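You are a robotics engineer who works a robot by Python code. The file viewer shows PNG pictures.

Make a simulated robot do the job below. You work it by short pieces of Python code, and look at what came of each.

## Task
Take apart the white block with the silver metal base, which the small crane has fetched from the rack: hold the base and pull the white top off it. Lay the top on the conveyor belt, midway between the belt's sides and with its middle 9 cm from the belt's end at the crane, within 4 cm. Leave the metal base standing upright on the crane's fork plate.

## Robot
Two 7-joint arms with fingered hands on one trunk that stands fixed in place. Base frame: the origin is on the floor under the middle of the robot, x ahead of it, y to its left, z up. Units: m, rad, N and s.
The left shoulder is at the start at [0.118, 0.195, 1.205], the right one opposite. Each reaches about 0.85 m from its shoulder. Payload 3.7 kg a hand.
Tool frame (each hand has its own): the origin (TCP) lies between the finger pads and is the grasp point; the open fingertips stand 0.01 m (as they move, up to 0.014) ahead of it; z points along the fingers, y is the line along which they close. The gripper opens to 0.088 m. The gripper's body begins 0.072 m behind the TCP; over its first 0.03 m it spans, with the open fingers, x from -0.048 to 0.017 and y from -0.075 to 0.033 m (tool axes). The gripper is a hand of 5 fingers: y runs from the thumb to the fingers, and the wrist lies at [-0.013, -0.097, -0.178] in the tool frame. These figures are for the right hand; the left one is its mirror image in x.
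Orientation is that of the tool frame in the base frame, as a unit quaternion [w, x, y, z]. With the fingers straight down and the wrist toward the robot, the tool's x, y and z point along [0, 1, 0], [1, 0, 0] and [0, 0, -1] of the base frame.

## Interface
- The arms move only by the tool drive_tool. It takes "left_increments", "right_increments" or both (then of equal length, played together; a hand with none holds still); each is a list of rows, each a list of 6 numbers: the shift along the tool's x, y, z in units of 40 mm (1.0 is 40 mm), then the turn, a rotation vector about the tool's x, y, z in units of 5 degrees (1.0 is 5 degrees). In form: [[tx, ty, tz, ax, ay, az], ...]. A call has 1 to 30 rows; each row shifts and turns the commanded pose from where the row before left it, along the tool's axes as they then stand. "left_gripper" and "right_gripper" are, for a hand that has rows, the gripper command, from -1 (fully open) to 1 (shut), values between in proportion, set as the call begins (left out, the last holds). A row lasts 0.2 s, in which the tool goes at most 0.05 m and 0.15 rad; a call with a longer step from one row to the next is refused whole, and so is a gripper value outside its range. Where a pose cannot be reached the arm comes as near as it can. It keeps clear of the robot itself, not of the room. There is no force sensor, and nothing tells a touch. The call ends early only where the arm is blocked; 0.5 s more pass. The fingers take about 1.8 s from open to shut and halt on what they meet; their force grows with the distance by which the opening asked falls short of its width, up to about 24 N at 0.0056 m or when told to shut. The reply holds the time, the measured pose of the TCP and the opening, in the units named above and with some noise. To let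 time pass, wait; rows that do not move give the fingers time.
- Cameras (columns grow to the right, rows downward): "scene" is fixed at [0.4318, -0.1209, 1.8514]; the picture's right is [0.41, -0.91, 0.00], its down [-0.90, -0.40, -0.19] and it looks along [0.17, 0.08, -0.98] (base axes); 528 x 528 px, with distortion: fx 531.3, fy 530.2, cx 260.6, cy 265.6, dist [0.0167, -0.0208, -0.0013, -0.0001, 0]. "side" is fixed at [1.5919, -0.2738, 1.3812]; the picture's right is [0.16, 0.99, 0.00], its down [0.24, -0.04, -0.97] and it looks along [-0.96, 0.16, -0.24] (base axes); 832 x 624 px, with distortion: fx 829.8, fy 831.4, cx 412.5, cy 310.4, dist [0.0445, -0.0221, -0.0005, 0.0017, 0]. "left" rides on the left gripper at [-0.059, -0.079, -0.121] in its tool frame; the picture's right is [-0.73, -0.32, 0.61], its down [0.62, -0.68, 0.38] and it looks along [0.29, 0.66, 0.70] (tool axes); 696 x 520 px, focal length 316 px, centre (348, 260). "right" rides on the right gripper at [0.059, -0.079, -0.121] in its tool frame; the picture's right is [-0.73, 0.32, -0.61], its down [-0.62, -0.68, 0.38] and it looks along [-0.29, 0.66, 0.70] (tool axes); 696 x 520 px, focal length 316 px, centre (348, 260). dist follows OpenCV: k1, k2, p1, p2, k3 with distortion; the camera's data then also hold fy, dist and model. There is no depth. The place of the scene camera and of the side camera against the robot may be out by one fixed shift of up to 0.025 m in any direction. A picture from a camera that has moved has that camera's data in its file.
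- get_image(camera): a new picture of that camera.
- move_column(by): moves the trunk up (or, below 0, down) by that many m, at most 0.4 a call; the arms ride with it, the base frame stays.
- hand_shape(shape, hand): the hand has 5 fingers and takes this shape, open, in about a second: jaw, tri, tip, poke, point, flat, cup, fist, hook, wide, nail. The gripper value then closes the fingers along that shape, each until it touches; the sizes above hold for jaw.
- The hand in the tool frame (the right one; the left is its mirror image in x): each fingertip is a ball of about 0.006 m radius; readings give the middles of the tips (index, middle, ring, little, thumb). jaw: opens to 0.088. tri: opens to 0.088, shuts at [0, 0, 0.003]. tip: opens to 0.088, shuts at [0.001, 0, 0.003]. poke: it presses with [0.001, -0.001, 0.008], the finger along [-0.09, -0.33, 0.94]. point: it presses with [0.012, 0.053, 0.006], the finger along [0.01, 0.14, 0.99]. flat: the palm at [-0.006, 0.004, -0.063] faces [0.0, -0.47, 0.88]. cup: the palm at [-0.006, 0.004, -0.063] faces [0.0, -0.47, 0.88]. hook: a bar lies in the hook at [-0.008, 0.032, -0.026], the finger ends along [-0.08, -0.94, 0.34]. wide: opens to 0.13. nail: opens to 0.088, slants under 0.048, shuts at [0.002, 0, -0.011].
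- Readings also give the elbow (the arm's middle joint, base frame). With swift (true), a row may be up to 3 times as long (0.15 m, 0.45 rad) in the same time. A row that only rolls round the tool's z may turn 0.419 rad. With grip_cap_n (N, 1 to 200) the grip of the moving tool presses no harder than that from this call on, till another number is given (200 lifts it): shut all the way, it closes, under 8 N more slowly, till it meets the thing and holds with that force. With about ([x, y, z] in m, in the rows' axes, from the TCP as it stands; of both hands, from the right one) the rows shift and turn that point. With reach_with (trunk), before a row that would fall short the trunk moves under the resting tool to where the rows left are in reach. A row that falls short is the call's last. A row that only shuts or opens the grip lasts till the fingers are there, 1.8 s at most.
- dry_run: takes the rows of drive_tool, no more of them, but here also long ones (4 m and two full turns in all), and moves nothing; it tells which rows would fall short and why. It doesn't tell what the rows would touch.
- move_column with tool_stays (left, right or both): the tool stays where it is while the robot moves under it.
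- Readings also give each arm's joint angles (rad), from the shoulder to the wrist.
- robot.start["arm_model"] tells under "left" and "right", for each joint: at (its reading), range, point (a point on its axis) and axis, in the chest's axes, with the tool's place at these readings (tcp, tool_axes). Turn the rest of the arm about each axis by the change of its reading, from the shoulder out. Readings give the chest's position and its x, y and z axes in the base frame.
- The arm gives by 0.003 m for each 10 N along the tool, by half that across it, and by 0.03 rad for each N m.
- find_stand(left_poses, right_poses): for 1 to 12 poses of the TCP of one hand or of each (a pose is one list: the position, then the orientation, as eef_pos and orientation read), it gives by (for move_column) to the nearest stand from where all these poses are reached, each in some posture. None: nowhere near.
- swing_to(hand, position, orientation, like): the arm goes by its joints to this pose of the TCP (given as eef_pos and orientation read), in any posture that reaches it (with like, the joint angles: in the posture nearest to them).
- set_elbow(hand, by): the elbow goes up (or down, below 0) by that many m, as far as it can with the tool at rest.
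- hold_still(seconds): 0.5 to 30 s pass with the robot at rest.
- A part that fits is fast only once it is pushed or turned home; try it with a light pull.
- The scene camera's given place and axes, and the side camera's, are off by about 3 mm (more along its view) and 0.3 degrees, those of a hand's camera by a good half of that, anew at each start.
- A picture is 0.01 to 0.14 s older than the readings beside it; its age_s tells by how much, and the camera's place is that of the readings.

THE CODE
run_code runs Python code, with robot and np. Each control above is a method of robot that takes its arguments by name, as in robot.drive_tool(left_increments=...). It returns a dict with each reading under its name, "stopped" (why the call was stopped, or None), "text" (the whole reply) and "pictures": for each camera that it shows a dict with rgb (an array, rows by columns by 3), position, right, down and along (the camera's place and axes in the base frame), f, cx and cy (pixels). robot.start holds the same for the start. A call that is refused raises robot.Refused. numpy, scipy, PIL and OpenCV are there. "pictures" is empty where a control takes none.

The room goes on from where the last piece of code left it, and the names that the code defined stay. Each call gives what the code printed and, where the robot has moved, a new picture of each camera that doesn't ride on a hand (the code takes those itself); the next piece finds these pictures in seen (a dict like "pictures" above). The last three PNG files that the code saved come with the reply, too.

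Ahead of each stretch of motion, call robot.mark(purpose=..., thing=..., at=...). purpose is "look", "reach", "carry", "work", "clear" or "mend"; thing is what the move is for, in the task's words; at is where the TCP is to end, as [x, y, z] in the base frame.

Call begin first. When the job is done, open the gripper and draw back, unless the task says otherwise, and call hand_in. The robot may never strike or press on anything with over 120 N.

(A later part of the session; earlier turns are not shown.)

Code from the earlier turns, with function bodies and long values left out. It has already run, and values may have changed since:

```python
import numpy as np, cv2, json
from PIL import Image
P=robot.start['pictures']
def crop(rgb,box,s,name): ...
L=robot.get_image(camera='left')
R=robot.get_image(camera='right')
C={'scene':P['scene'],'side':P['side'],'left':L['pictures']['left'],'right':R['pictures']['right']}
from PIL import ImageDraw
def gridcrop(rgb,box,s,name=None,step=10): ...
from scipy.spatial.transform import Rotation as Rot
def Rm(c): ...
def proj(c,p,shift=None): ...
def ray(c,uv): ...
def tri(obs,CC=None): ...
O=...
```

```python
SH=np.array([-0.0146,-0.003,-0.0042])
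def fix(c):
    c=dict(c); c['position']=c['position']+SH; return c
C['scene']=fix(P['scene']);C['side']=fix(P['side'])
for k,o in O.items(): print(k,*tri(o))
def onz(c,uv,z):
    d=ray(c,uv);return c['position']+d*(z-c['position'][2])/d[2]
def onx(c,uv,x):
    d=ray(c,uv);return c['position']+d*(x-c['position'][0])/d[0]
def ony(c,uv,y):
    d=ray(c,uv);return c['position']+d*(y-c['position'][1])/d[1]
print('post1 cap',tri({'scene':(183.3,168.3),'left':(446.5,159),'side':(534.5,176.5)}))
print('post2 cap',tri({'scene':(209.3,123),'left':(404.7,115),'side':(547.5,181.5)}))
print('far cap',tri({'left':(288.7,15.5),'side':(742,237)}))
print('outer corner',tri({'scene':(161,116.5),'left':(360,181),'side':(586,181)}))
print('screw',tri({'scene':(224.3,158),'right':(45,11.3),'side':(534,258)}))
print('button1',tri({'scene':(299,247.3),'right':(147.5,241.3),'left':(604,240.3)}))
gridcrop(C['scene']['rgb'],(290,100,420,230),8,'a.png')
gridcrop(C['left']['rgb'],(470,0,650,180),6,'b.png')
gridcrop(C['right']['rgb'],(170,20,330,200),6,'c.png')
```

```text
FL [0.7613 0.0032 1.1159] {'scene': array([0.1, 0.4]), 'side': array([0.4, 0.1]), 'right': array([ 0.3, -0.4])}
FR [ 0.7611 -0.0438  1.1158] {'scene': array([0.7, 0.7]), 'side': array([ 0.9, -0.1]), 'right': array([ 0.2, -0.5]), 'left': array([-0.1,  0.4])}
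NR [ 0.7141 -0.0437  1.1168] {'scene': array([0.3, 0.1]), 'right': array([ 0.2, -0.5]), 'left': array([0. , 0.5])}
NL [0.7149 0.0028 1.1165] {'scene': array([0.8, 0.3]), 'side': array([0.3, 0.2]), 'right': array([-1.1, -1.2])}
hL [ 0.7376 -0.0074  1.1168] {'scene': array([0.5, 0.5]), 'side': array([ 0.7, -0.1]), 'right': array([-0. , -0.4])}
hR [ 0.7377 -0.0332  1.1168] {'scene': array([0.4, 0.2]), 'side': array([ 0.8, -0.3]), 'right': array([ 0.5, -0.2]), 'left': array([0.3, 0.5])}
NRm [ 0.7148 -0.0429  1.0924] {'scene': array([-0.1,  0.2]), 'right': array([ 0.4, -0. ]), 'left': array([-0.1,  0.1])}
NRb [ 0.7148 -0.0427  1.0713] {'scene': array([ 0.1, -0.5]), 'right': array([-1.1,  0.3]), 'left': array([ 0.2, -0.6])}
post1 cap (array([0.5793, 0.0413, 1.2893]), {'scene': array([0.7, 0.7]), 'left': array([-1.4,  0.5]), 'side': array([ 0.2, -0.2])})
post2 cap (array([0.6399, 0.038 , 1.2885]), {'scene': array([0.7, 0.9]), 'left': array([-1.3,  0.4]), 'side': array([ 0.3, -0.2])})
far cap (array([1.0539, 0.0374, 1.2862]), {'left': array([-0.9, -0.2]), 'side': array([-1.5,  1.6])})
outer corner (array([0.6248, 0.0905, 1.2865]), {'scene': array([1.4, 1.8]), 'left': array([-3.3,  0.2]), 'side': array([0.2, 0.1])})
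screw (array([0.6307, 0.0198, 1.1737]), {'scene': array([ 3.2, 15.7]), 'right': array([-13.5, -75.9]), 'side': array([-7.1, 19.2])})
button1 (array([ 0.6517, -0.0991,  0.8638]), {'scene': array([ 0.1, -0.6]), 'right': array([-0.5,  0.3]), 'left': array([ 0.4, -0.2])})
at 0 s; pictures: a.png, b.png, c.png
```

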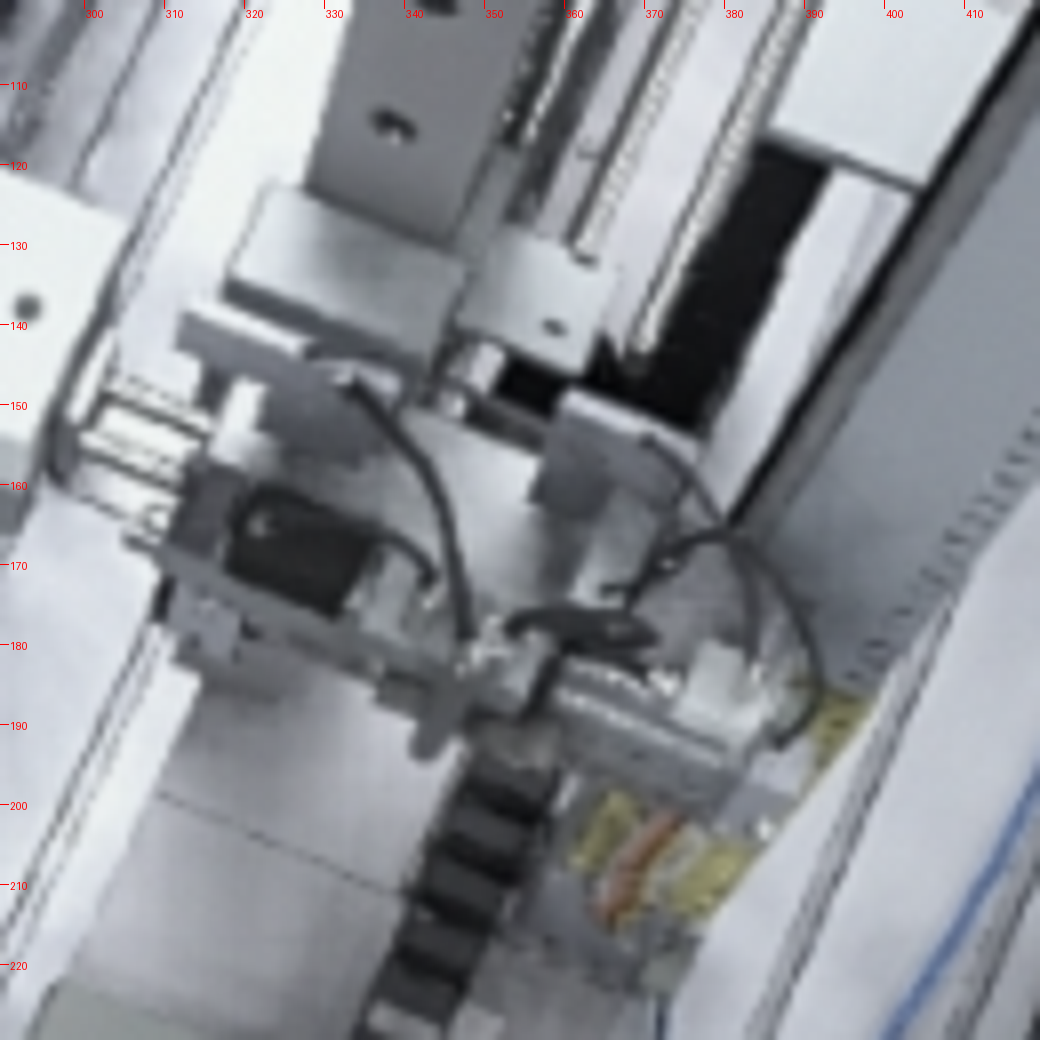

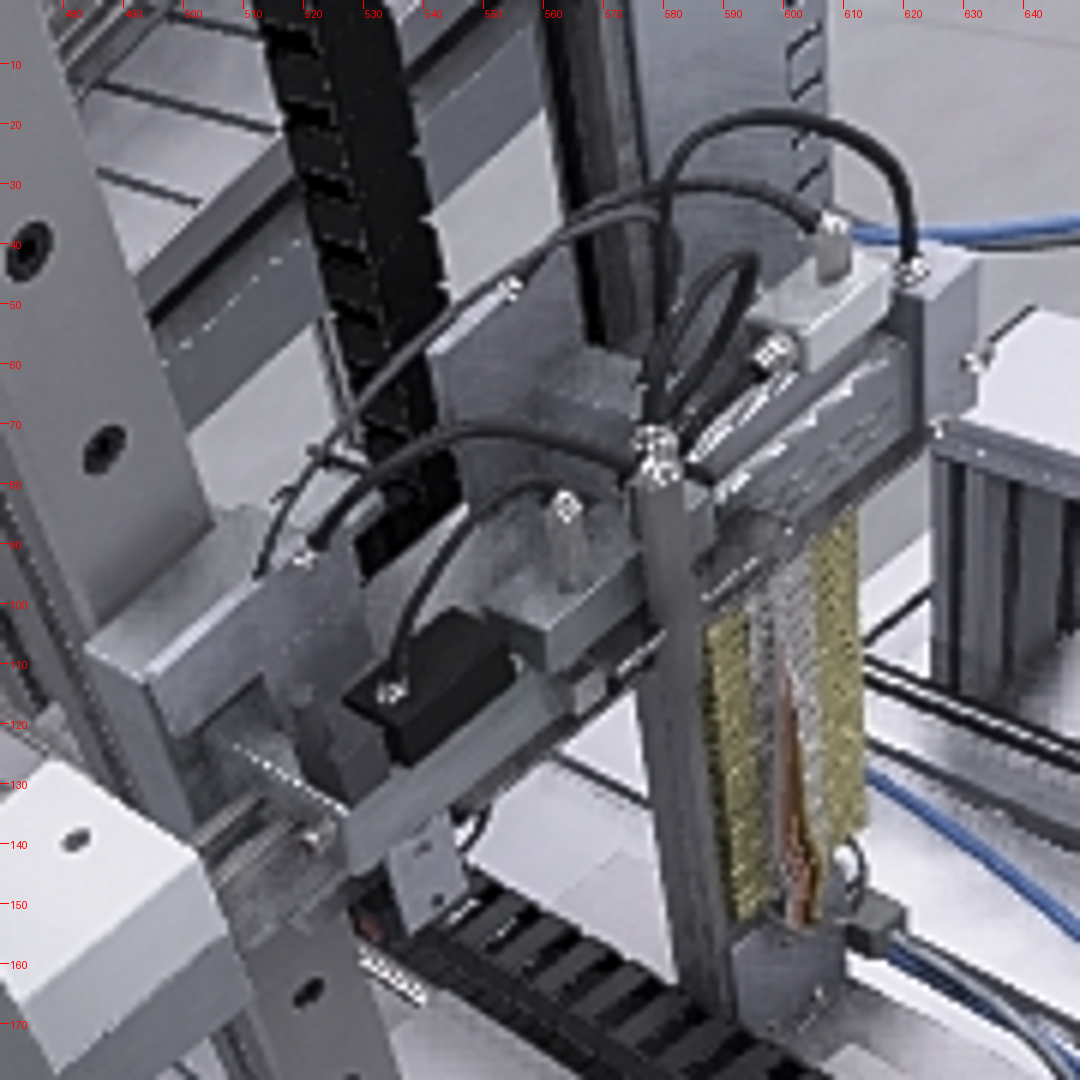

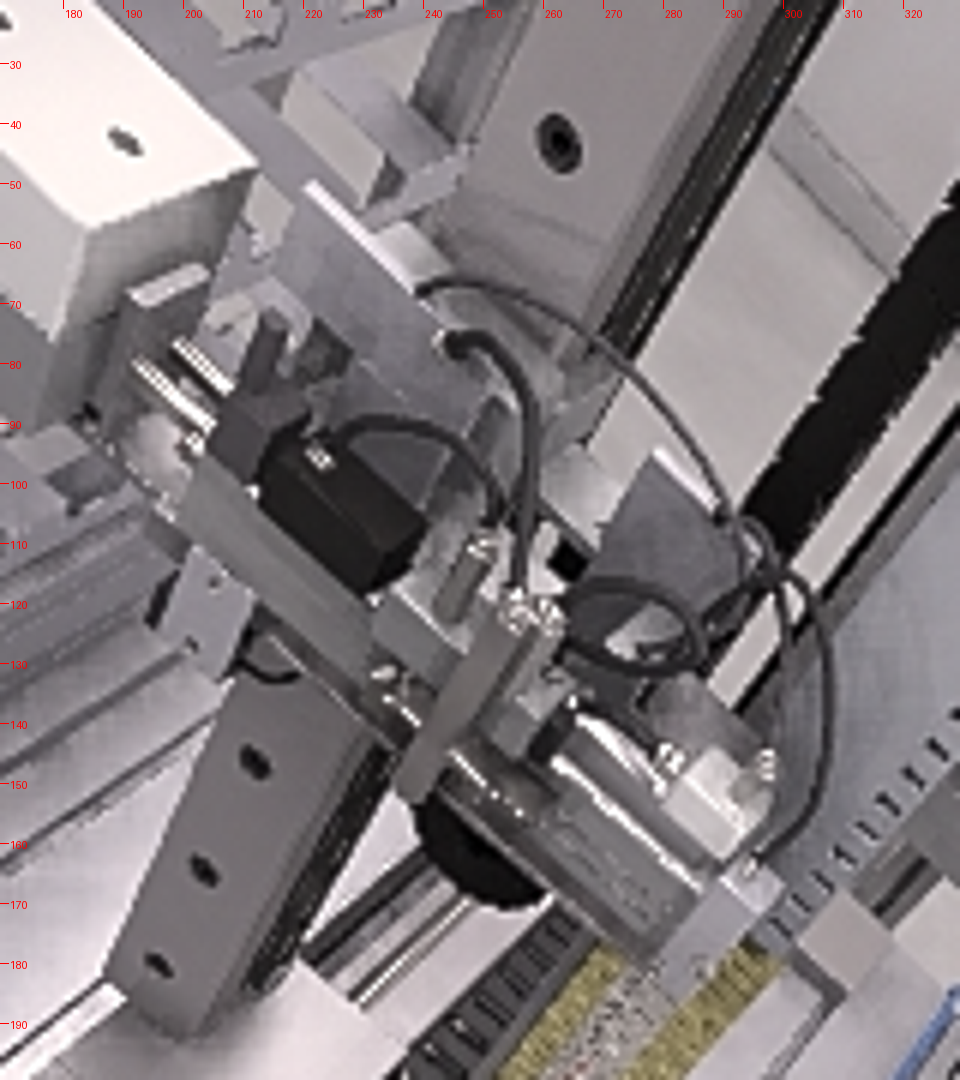

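```python
print('plate corner',tri({'scene':(312.5,138.3),'right':(220,50.5),'left':(494,112)}))
print('sensor screw',tri({'scene':(322,165),'right':(222.5,95.5),'left':(534.5,114.7)}))
print('post top',tri({'right':(257,121),'left':(578.5,75)}))
print('fit2',tri({'right':(250,110),'left':(563.7,84)}))
print('cable start',tri({'scene':(333,147),'right':(244,76),'left':(520,92)}))
print('mast hole',tri({'scene':(338.5,115),'right':(262.5,43.3),'left':(486.5,74)}))
print('carriage corner',tri({'scene':(317.5,134.5),'left':(484,108)}))
print('rail end',tri({'scene':(310,168.5),'right':(203,96),'left':(527,135)}))
print('fork back top near',tri({'scene':(298.5,151.5),'right':(192,69.5)}))
print('fork back top far',tri({'scene':(303,142),'right':(203,64.5)}))
print('end block',tri({'right':(294,163),'left':(621,44)}))
print('small box',tri({'right':(205,116),'left':(539.7,141)}))
print('mast top', tri({'scene':(358.5,15),'side':(503,66)}))
gridcrop(C['right']['rgb'],(140,290,340,450),6,'a.png')
gridcrop(C['side']['rgb'],(130,460,370,624),5,'b.png')
gridcrop(C['scene']['rgb'],(300,0,528,200),5,'c.png')
```

```text
plate corner (array([ 0.7428, -0.0598,  1.1324]), {'scene': array([-0.1, -0.6]), 'right': array([ 0.4, -0.5]), 'left': array([1.1, 0.6])})
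sensor screw (array([ 0.7195, -0.0877,  1.1101]), {'scene': array([0.3, 0. ]), 'right': array([ 0.4, -0.7]), 'left': array([0.2, 0.8])})
post top (array([ 0.7076, -0.1326,  1.1265]), {'right': array([ 0.8, -0.6]), 'left': array([0.3, 0.9])})
fit2 (array([ 0.7128, -0.12  ,  1.1259]), {'right': array([ 0.3, -0.2]), 'left': array([0.1, 0.4])})
cable start (array([ 0.7421, -0.0917,  1.1308]), {'scene': array([-0.4,  0.1]), 'right': array([ 0.9, -0.1]), 'left': array([0.1, 0.5])})
mast hole (array([ 0.7798, -0.0817,  1.152 ]), {'scene': array([-0.1,  0.2]), 'right': array([ 0.9, -0.5]), 'left': array([0.1, 0.9])})
carriage corner (array([ 0.7534, -0.0603,  1.1347]), {'scene': array([-1.7, -3.7]), 'left': array([ 5.3, -0.5])})
rail end (array([ 0.7142, -0.0722,  1.0959]), {'scene': array([ 0.2, -0.8]), 'right': array([ 0.2, -0.8]), 'left': array([1.5, 0.9])})
fork back top near (array([ 0.7294, -0.0464,  1.0988]), {'scene': array([-0.,  0.]), 'right': array([0.1, 0. ])})
fork back top far (array([ 0.7453, -0.0471,  1.1009]), {'scene': array([ 0.3, -0. ]), 'right': array([-0.4, -0.2])})
end block (array([ 0.7178, -0.1867,  1.1096]), {'right': array([ 0.5, -0.4]), 'left': array([0.2, 0.7])})
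small box (array([ 0.7134, -0.0821,  1.0755]), {'right': array([ 0.2, -0.1]), 'left': array([0. , 0.2])})
mast top (array([ 0.7521, -0.0634,  1.4075]), {'scene': array([-10. , -10.6]), 'side': array([-13.1,   4.3])})
at 0 s; pictures: a.png, b.png, c.png
```

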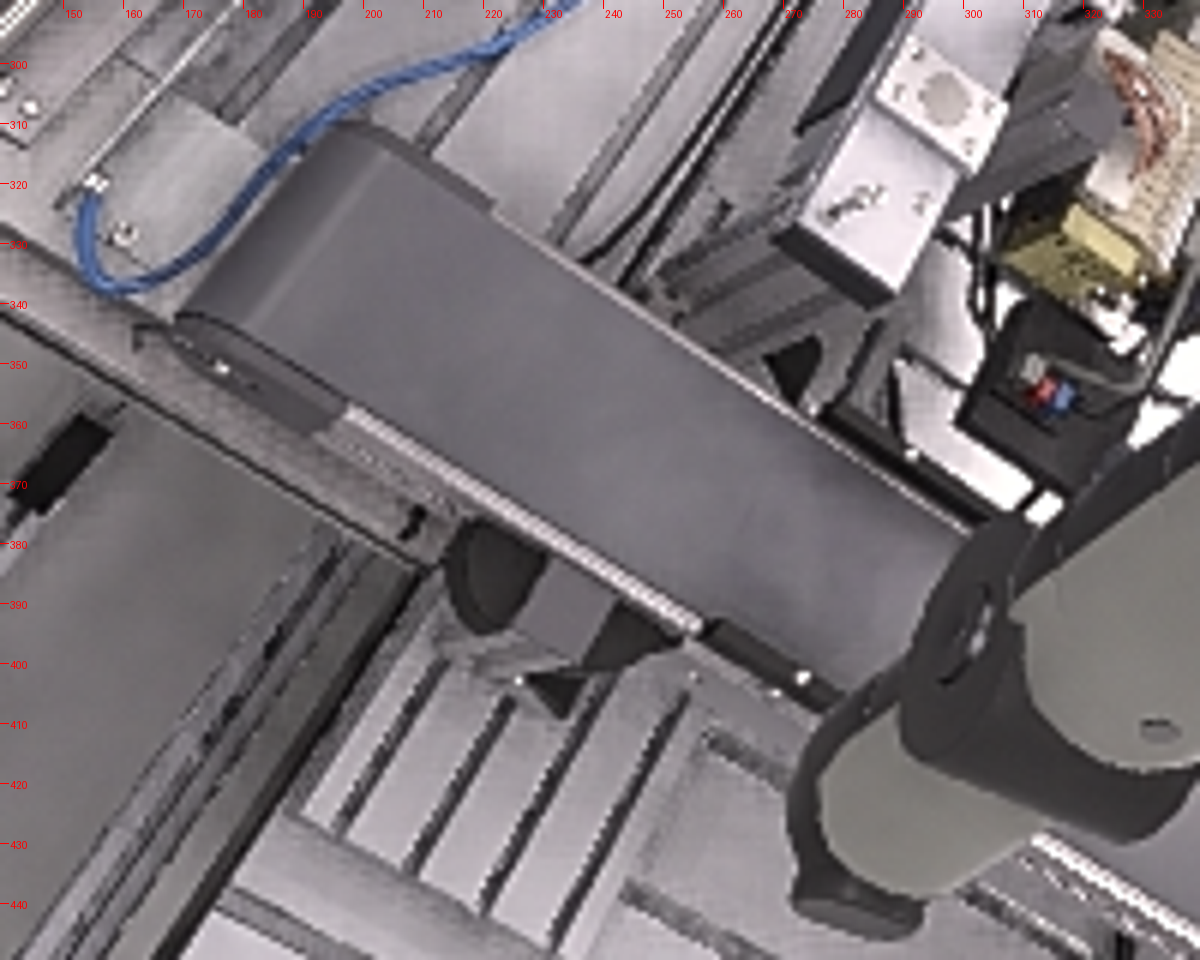

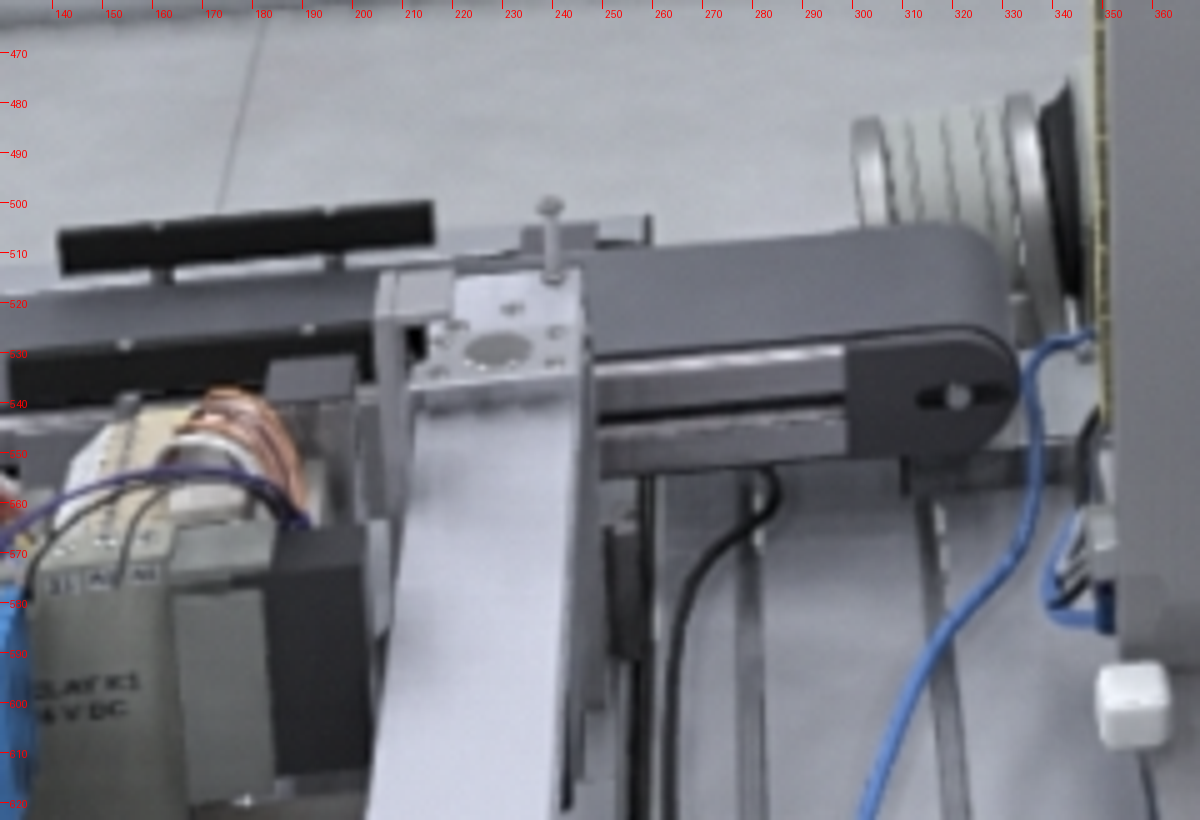

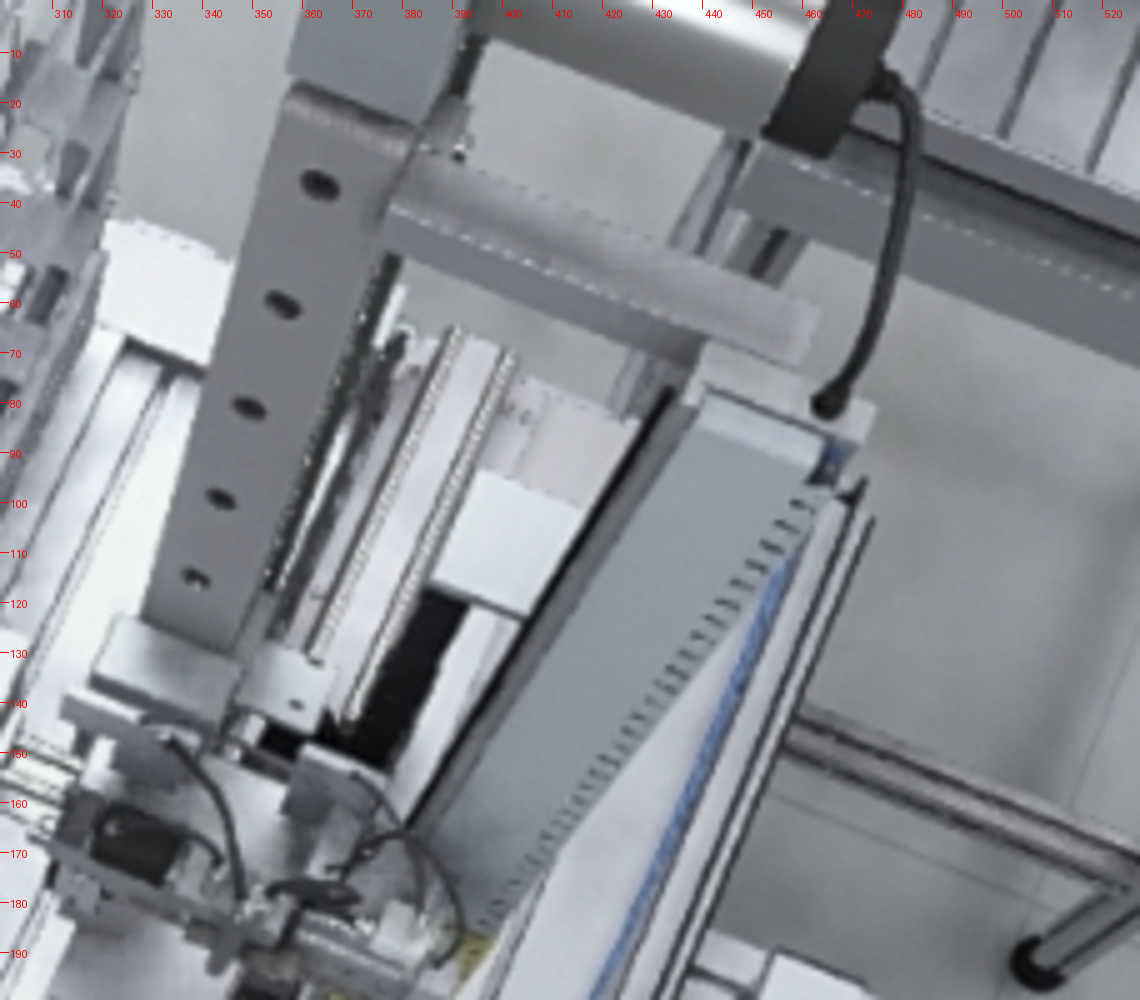

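```python
print('belt far rail start',tri({'scene':(369,301.5),'right':(221,323.5),'side':(299,529)}))
print('belt near rail start',tri({'scene':(356.5,330),'right':(197.3,357.5)}))
print('disc',tri({'scene':(431.5,276.5),'right':(297,305.5),'side':(229,529.5)}))
p,_=tri({'scene':(369,301.5),'right':(221,323.5),'side':(299,529)})
for uv in [(333.5,539),(321,538.5),(318,524.5),(260,529.5),(206,532)]: print('side on x',uv,onx(C['side'],uv,p[0]))
for uv in [(239.5,500),(239.5,515)]: print('screw',onx(C['side'],uv,0.605))
for uv in [(346,292),(335,319.5),(369,303),(357,329),(397,317),(394,346)]: print('scene on z',uv,onz(C['scene'],uv,p[2]+.002))
print('rack post corners')
for uv in [(173.5,171),(180,159),(193,165.5),(187.7,177),(198.5,127),(205.5,113.5),(219.5,119),(213,133)]: print(uv,onz(C['scene'],uv,1.289))
print('rail',[onz(C['scene'],uv,1.285) for uv in [(221,116),(240,81),(196,168),(226,81)]])
print('mast',[onx(C['scene'],uv,0.780) for uv in [(328,123),(345.5,130),(357,19),(381,29)]])
print('mast side',[onx(C['side'],uv,0.80) for uv in [(497,160),(503,130),(503,66),(470,66),(460,160),(385,80)]])
print('duct',[onz(C['scene'],uv,1.31) for uv in [(440,77),(474,82),(464,92),(440,68)]])
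print('screws',tri({'scene':(224.3,158),'right':(45,11.3)}),tri({'scene':(227.7,178.5),'right':(49.3,82)}),tri({'scene':(230.6,196),'right':(53,135)}))
print([onx(C['side'],uv,0.635) for uv in [(534,258),(532,320),(530,380),(528,441),(526,498),(580,300)]])
gridcrop(C['side']['rgb'],(500,150,832,624),2.6,'b.png',20)
```

```text
belt far rail start (array([ 0.6128, -0.2598,  0.8557]), {'scene': array([ 0.3, -1.4]), 'right': array([0.7, 2.6]), 'side': array([ 2.2, -0.4])})
belt near rail start (array([ 0.5457, -0.2529,  0.8965]), {'scene': array([-0.3, -0.1]), 'right': array([0.4, 0.2])})
disc (array([ 0.691 , -0.3392,  0.904 ]), {'scene': array([ 0.5, -1.2]), 'right': array([1.1, 2.4]), 'side': array([3.3, 0. ])})
side on x (333.5, 539) [ 0.6128 -0.2194  0.8376]
side on x (321, 538.5) [ 0.6128 -0.2353  0.8398]
side on x (318, 524.5) [ 0.6128 -0.2386  0.8596]
side on x (260, 529.5) [ 0.6128 -0.3108  0.8593]
side on x (206, 532) [ 0.6128 -0.3764  0.862 ]
screw [ 0.605  -0.3345  0.8975]
screw [ 0.605  -0.3354  0.8772]
scene on z (346, 292) [ 0.6089 -0.2139  0.8577]
scene on z (335, 319.5) [ 0.5527 -0.2149  0.8577]
scene on z (369, 303) [ 0.6071 -0.261   0.8577]
scene on z (357, 329) [ 0.553  -0.2588  0.8577]
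scene on z (397, 317) [ 0.604  -0.3183  0.8577]
scene on z (394, 346) [ 0.5519 -0.3327  0.8577]
rack post corners
(173.5, 171) [0.5726 0.051  1.289 ]
(180, 159) [0.5882 0.0505 1.289 ]
(193, 165.5) [0.5872 0.0341 1.289 ]
(187.7, 177) [0.5727 0.0337 1.289 ]
(198.5, 127) [0.631 0.048 1.289]
(205.5, 113.5) [0.649  0.0478 1.289 ]
(219.5, 119) [0.6494 0.0306 1.289 ]
(213, 133) [0.6311 0.0301 1.289 ]
rail [array([0.6551, 0.0317, 1.285 ]), array([0.7033, 0.0299, 1.285 ]), array([0.5871, 0.0309, 1.285 ]), array([0.6967, 0.0446, 1.285 ])]
mast [array([ 0.78  , -0.0703,  1.1176]), array([ 0.78  , -0.0981,  1.1182]), array([ 0.78  , -0.0706,  1.355 ]), array([ 0.78  , -0.0974,  1.3542])]
mast side [array([ 0.8   , -0.0667,  1.3245]), array([ 0.8   , -0.0617,  1.3522]), array([ 0.8   , -0.0634,  1.4096]), array([ 0.8   , -0.0946,  1.4095]), array([ 0.8   , -0.1027,  1.325 ]), array([ 0.8   , -0.1734,  1.397 ])]
duct [array([ 0.7844, -0.176 ,  1.31  ]), array([ 0.7939, -0.2121,  1.31  ]), array([ 0.7782, -0.2062,  1.31  ]), array([ 0.7945, -0.1722,  1.31  ])]
screws (array([0.679 , 0.0577, 1.0778]), {'scene': array([-2.2,  1.2]), 'right': array([5.8, 1.3])}) (array([0.6755, 0.0551, 0.9996]), {'scene': array([-1.8,  1. ]), 'right': array([4.3, 0.5])}) (array([0.6728, 0.053 , 0.9176]), {'scene': array([-1.4,  0.8]), 'right': array([3.1, 0.1])})
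[array([0.635 , 0.0265, 1.1977]), array([0.635 , 0.0268, 1.1213]), array([0.635 , 0.0269, 1.0445]), array([0.635 , 0.027 , 0.9637]), array([0.635 , 0.0269, 0.8855]), array([0.635 , 0.0866, 1.1439])]
at 0 s; pictures: b.png
```

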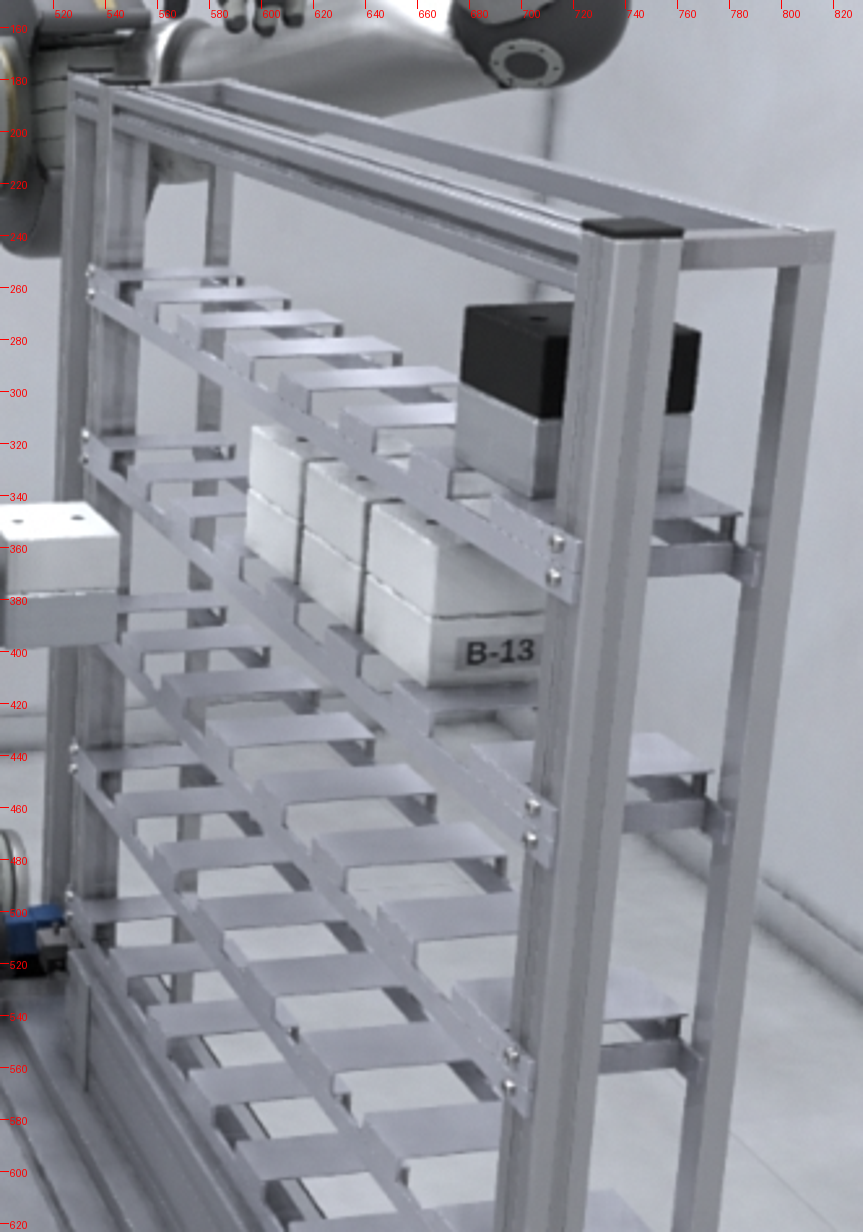

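```python
gridcrop(C['side']['rgb'],(100,20,360,270),4.5,'a.png')
gridcrop(C['side']['rgb'],(495,0,755,200),4.5,'b.png')
gridcrop(C['scene']['rgb'],(0,90,150,290),5,'c.png')
print(robot.start['text'])
```

```text
time_s: 0.0
left_eef_pos: [0.5195, 0.1246, 1.303]
left_orientation: [0.0, 0.707, 0.707, 0.0]
left_width: 0.0879
left_shape: jaw
left_fingertips: [[-0.0047, 0.0488, 0.0023], [0.0085, 0.0499, 0.0031], [0.0231, 0.0493, -0.0001], [0.036, 0.0478, -0.0155], [-0.0006, -0.0499, 0.0011]]
left_joint angles: [2.063, 0.658, -0.958, 1.927, 1.395, -2.011, 1.134]
left_elbow: [0.382, 0.3763, 1.2921]
right_eef_pos: [0.5042, -0.2557, 1.234]
right_orientation: [0.0, 0.707, 0.707, 0.0]
right_width: 0.0875
right_shape: jaw
right_fingertips: [[0.0047, 0.049, 0.0017], [-0.0079, 0.0495, 0.0025], [-0.0234, 0.0504, -0.0006], [-0.0359, 0.0475, -0.0158], [-0.0009, -0.0499, 0.0005]]
right_joint angles: [1.618, 0.995, -0.574, 2.131, -1.813, 1.991, -2.272]
right_elbow: [0.3166, -0.4647, 1.1928]
trunk travel left (down, up): [-0.225, 0.19]
chest position: [0.0981, -0.0003, 1.2092]
chest axes: [[0.9732, -0.0002, -0.2299], [0.0002, 1.0, 0.0], [0.2299, 0.0, 0.9732]]
at 0 s; pictures: a.png, b.png, c.png
```

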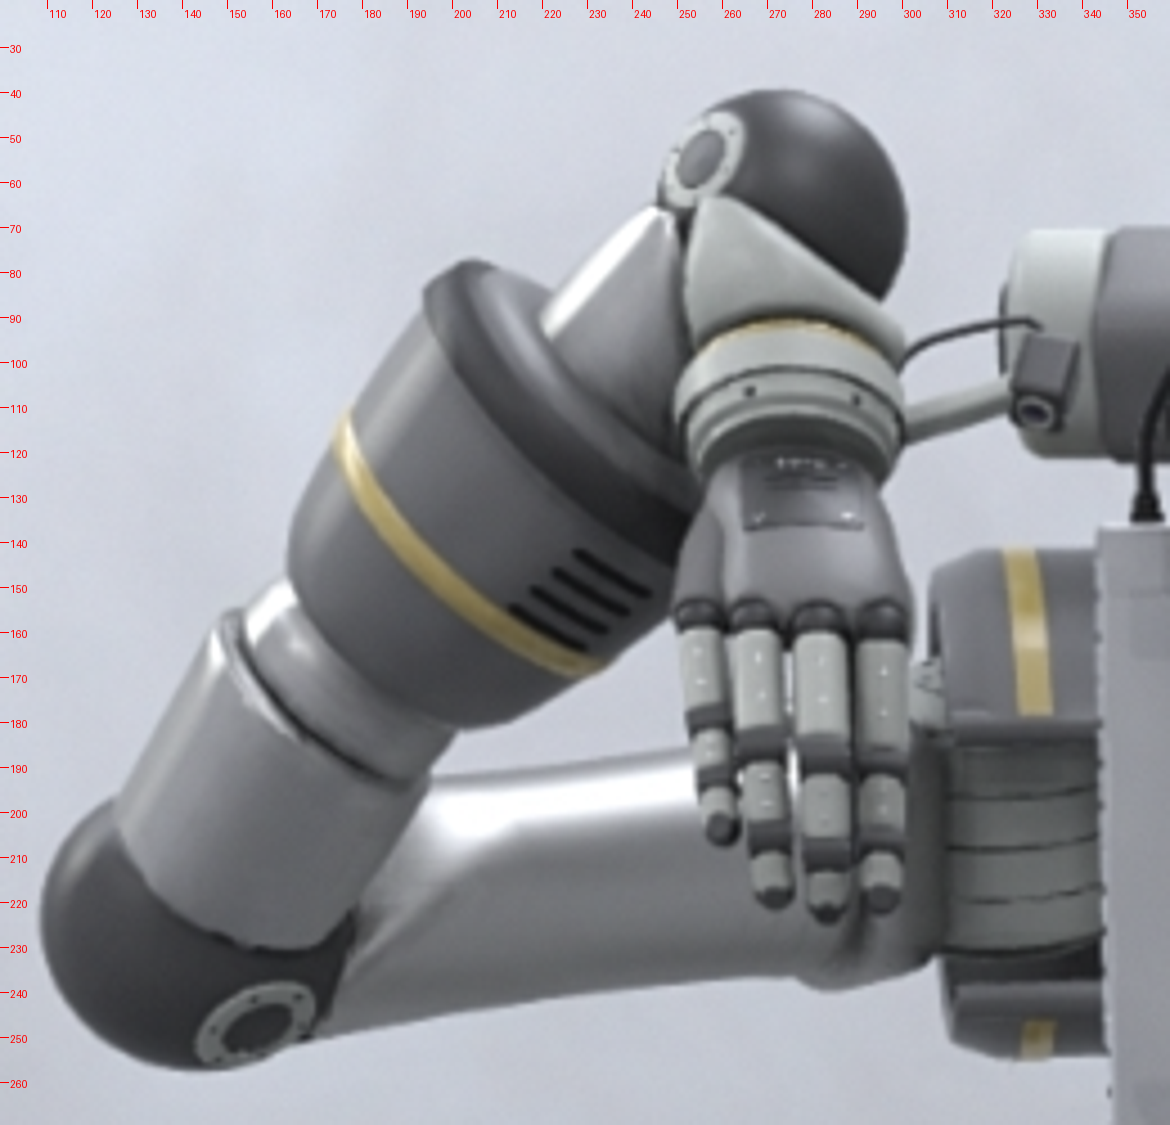

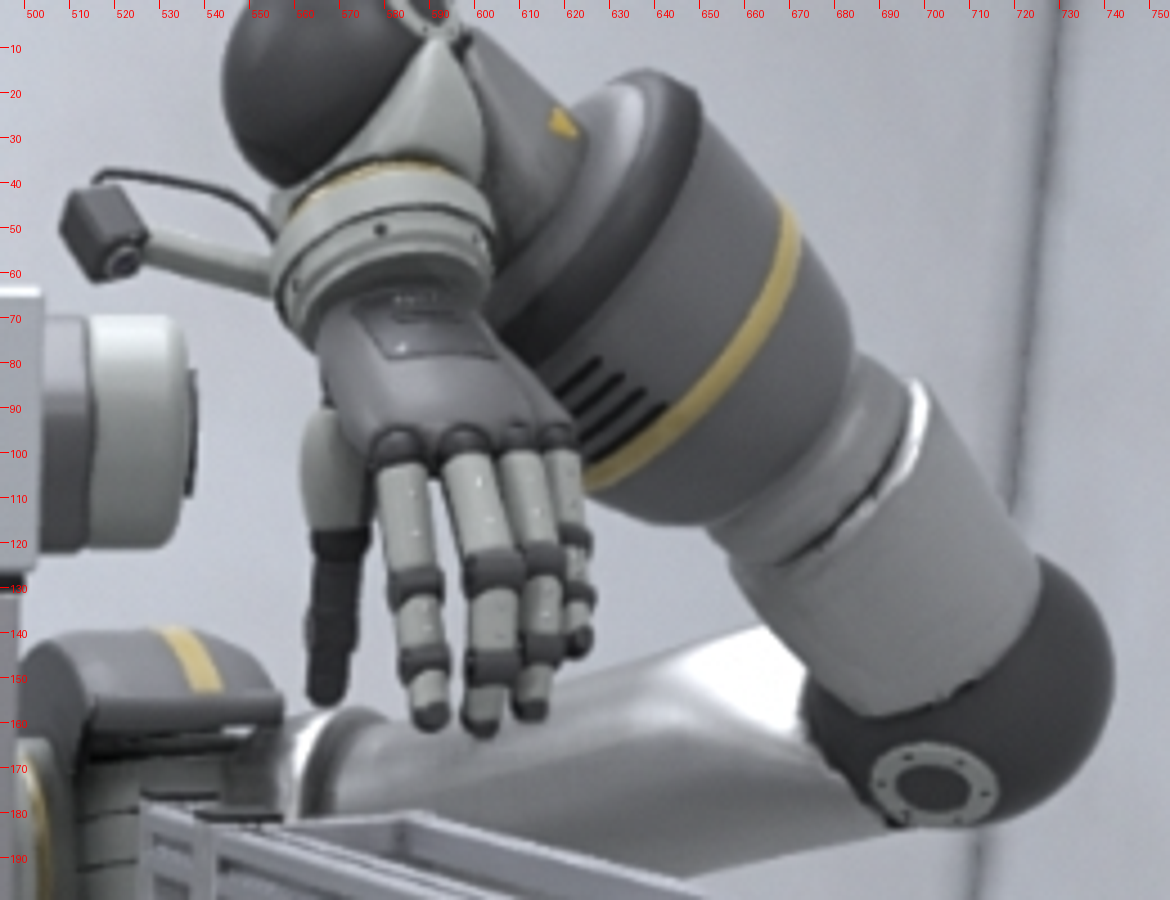

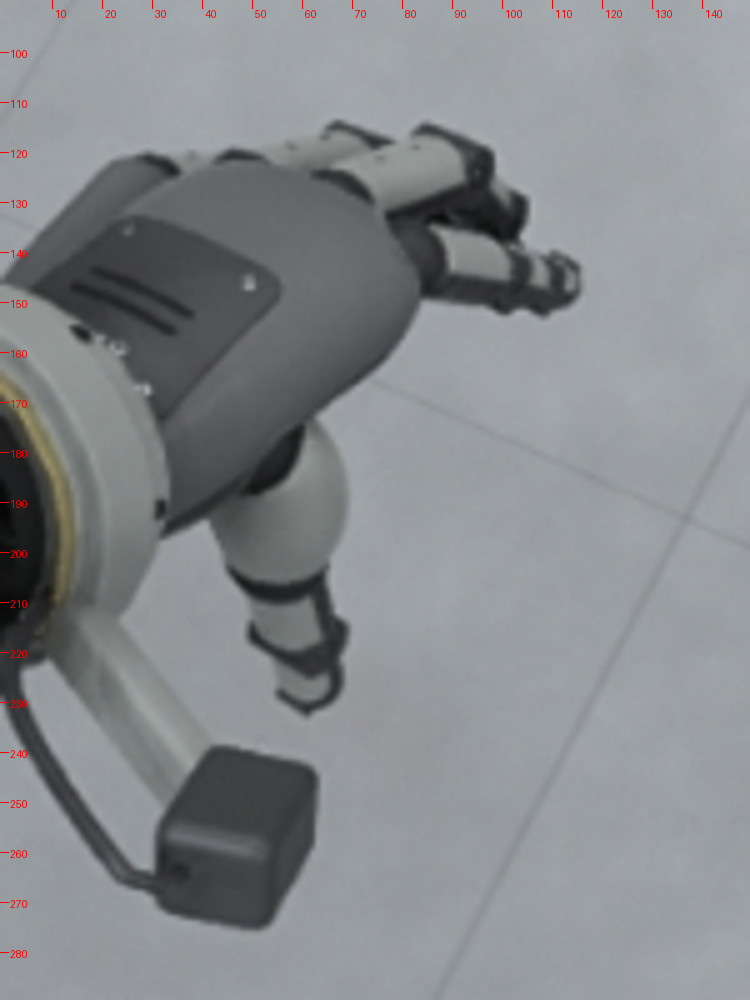

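```python
def q2R(q): return Rot.from_quat([q[1],q[2],q[3],q[0]]).as_matrix()
def R2q(R):
    q=Rot.from_matrix(R).as_quat(); return [float(q[3]),float(q[0]),float(q[1]),float(q[2])]
S=robot.start
pL=np.array(S['left_eef_pos']);RL=q2R(S['left_orientation'])
for n,o in {'iMCP':{'side':(583,99),'scene':(83,141)},'iPIP':{'side':(587,129),'scene':(103,146)},'iDIP':{'side':(588.5,146),'scene':(108.5,146.5)},
 'mMCP':{'side':(597.5,99),'scene':(66,130)},'mPIP':{'side':(604,126),'scene':(90,122)},
 'tBall':{'side':(569,104),'scene':(55,190),'left':(275,320)},'tMCP':{'side':(570,120),'scene':(55,203),'left':(325,375)},'tIP':{'side':(568,139),'scene':(59,217),'left':(380,410)},'tTip':{'side':(567,152),'scene':(61,226),'left':(408,437)},
 'cam':{'side':(517.5,50),'scene':(47,257)}}.items():
    p,r=tri(o);print(n,RL.T@(p-pL),r)
AM=S['arm_model']
def fk(hand,q,chest_p,chest_R):
    m=AM[hand];R=np.eye(3);t=np.zeros(3);pts=[];axs=[]
    for i in range(7):
        a=np.array(m['axis'][i]);a=a/np.linalg.norm(a);p=np.array(m['point'][i])
        pts.append(R@p+t);axs.append(R@a)
        Ri=Rot.from_rotvec(a*(q[i]-m['at'][i])).as_matrix()
        t=R@(p-Ri@p)+t;R=R@Ri
    tcp=R@np.array(m['tcp'])+t;TA=R@np.array(m['tool_axes']).T
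    return chest_R@tcp+chest_p,chest_R@TA,np.array(pts)@chest_R.T+chest_p,np.array(axs)@chest_R.T
CP=np.array(S['chest position']);CR=np.array(S['chest axes']).T
for h in('left','right'):
    p,R_,pts,axs=fk(h,S[h+'_joint angles'],CP,CR);print(h,p,S[h+'_eef_pos']);print(R_);print(pts);print((pts-p)@R_)
    print(proj(C['side'],pts))
```

```text
iMCP [-0.0118  0.0199 -0.0777] {'side': array([-0.5,  0.2]), 'scene': array([-0.5, -0.6])}
iPIP [-0.0117  0.034  -0.0404] {'side': array([-1.9,  1. ]), 'scene': array([-1.9, -2. ])}
iDIP [-0.0096  0.0405 -0.0205] {'side': array([-0.8,  0.4]), 'scene': array([-0.8, -0.8])}
mMCP [ 0.0068  0.0228 -0.078 ] {'side': array([ 0., -0.]), 'scene': array([0., 0.])}
mPIP [ 0.0068  0.049  -0.0455] {'side': array([-0., -0.]), 'scene': array([-0.1, -0.1])}
tBall [-0.011  -0.0314 -0.0722] {'side': array([-0. , -0.2]), 'scene': array([ 3. , -0.1]), 'left': array([-6.6,  8.4])}
tMCP [-0.0058 -0.0401 -0.051 ] {'side': array([-0.3,  0.2]), 'scene': array([ 2.1, -0.2]), 'left': array([-5.8,  6. ])}
tIP [-0.0043 -0.0483 -0.0259] {'side': array([-0.3,  0.1]), 'scene': array([ 2.4, -0. ]), 'left': array([-5.6,  6. ])}
tTip [-0.0021 -0.055  -0.0083] {'side': array([-0., -0.]), 'scene': array([1.7, 0.4]), 'left': array([-3.9,  3. ])}
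cam [-0.0652 -0.0935 -0.1433] {'side': array([ 0.4, -0.2]), 'scene': array([0.5, 0.4])}
left [0.5186 0.1245 1.3032] [0.5195, 0.1246, 1.303]
[[ 0.0019  1.     -0.0002]
 [ 1.     -0.002  -0.    ]
 [ 0.0001 -0.0002 -1.    ]]
[[0.1176 0.1247 1.2046]
 [0.1176 0.1947 1.2046]
 [0.1939 0.2558 1.2249]
 [0.3822 0.3787 1.2929]
 [0.4119 0.3086 1.3618]
 [0.4218 0.1373 1.481 ]
 [0.4549 0.1372 1.4371]]
[[-0.0006 -0.401   0.0987]
 [ 0.0694 -0.4012  0.0987]
 [ 0.1306 -0.325   0.0784]
 [ 0.2539 -0.1369  0.0103]
 [ 0.1839 -0.1071 -0.0586]
 [ 0.0126 -0.0969 -0.1778]
 [ 0.0126 -0.0638 -0.1339]]
[[499.7084 201.5419]
 [537.0876 200.7435]
 [585.0493 193.1464]
 [710.3961 158.9893]
 [679.7728 112.5674]
 [572.8903  23.5979]
 [579.6584  55.9885]]
right [ 0.5032 -0.2557  1.2345] [0.5042, -0.2557, 1.234]
[[ 0.002   1.      0.001 ]
 [ 1.     -0.002   0.0016]
 [ 0.0016  0.001  -1.    ]]
[[ 0.1175 -0.1253  1.2046]
 [ 0.1175 -0.1953  1.2046]
 [ 0.1709 -0.279   1.1946]
 [ 0.3136 -0.4656  1.1935]
 [ 0.359  -0.4138  1.2698]
 [ 0.4062 -0.2684  1.4122]
 [ 0.4393 -0.2684  1.3683]]
[[ 0.1295 -0.386   0.0298]
 [ 0.0595 -0.3858  0.0296]
 [-0.0241 -0.3323  0.0396]
 [-0.2104 -0.1892  0.0405]
 [-0.1584 -0.1438 -0.0357]
 [-0.0126 -0.0968 -0.1778]
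 [-0.0126 -0.0637 -0.1338]]
[[361.9825 204.3105]
 [322.0945 205.0607]
 [273.8882 215.7396]
 [145.4348 231.5324]
 [174.833  181.4103]
 [275.7375  75.3319]
 [277.3203 109.5957]]
at 0 s; pictures: none, as the robot has not moved
```

```python
def overlay(c,pts,box,s,name=None,rad=None,col=(255,0,0),lines=None,step=10):
    im=gridcrop(c['rgb'],box,s,None,step);d=ImageDraw.Draw(im)
    def px(p):
        uv=proj(c,p);return (uv-np.array(box[:2])+.5)*s
    if pts is not None:
      pts=np.atleast_2d(pts)
      for i,(p,uv) in enumerate(zip(pts,px(pts))):
        z=(p-c['position'])@c['along']
        if z<=0: continue
        r=3 if rad is None else np.broadcast_to(rad,len(pts))[i]*c['f']/z*s
        d.ellipse([uv[0]-r,uv[1]-r,uv[0]+r,uv[1]+r],outline=col)
    for l in lines or []:
        u=px(np.array(l));d.line([tuple(x) for x in u],fill=(0,255,0))
    if name: im.save(name)
    return im
def tips(r,h): return np.array(r[h+'_fingertips'])@q2R(r[h+'_orientation']).T+np.array(r[h+'_eef_pos'])
T=np.r_[tips(S,'left'),tips(S,'right')]
def hcat(ims,name):
    W=sum(i.width for i in ims);H=max(i.height for i in ims);o=Image.new('RGB',(W,H));x=0
    for i in ims:o.paste(i,(x,0));x+=i.width
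    o.save(name)
hcat([overlay(C['side'],T,(240,160,320,240),7,rad=.006),overlay(C['side'],T,(550,100,630,180),7,rad=.006)],'a.png')
hcat([overlay(C['left'],T,(240,180,440,480),3,rad=.006),overlay(C['right'],T,(260,180,460,480),3,rad=.006)],'b.png')
overlay(C['scene'],T,(30,100,130,250),6,'c.png',rad=.006)
```

```text
at 0 s; pictures: a.png, b.png, c.png
```

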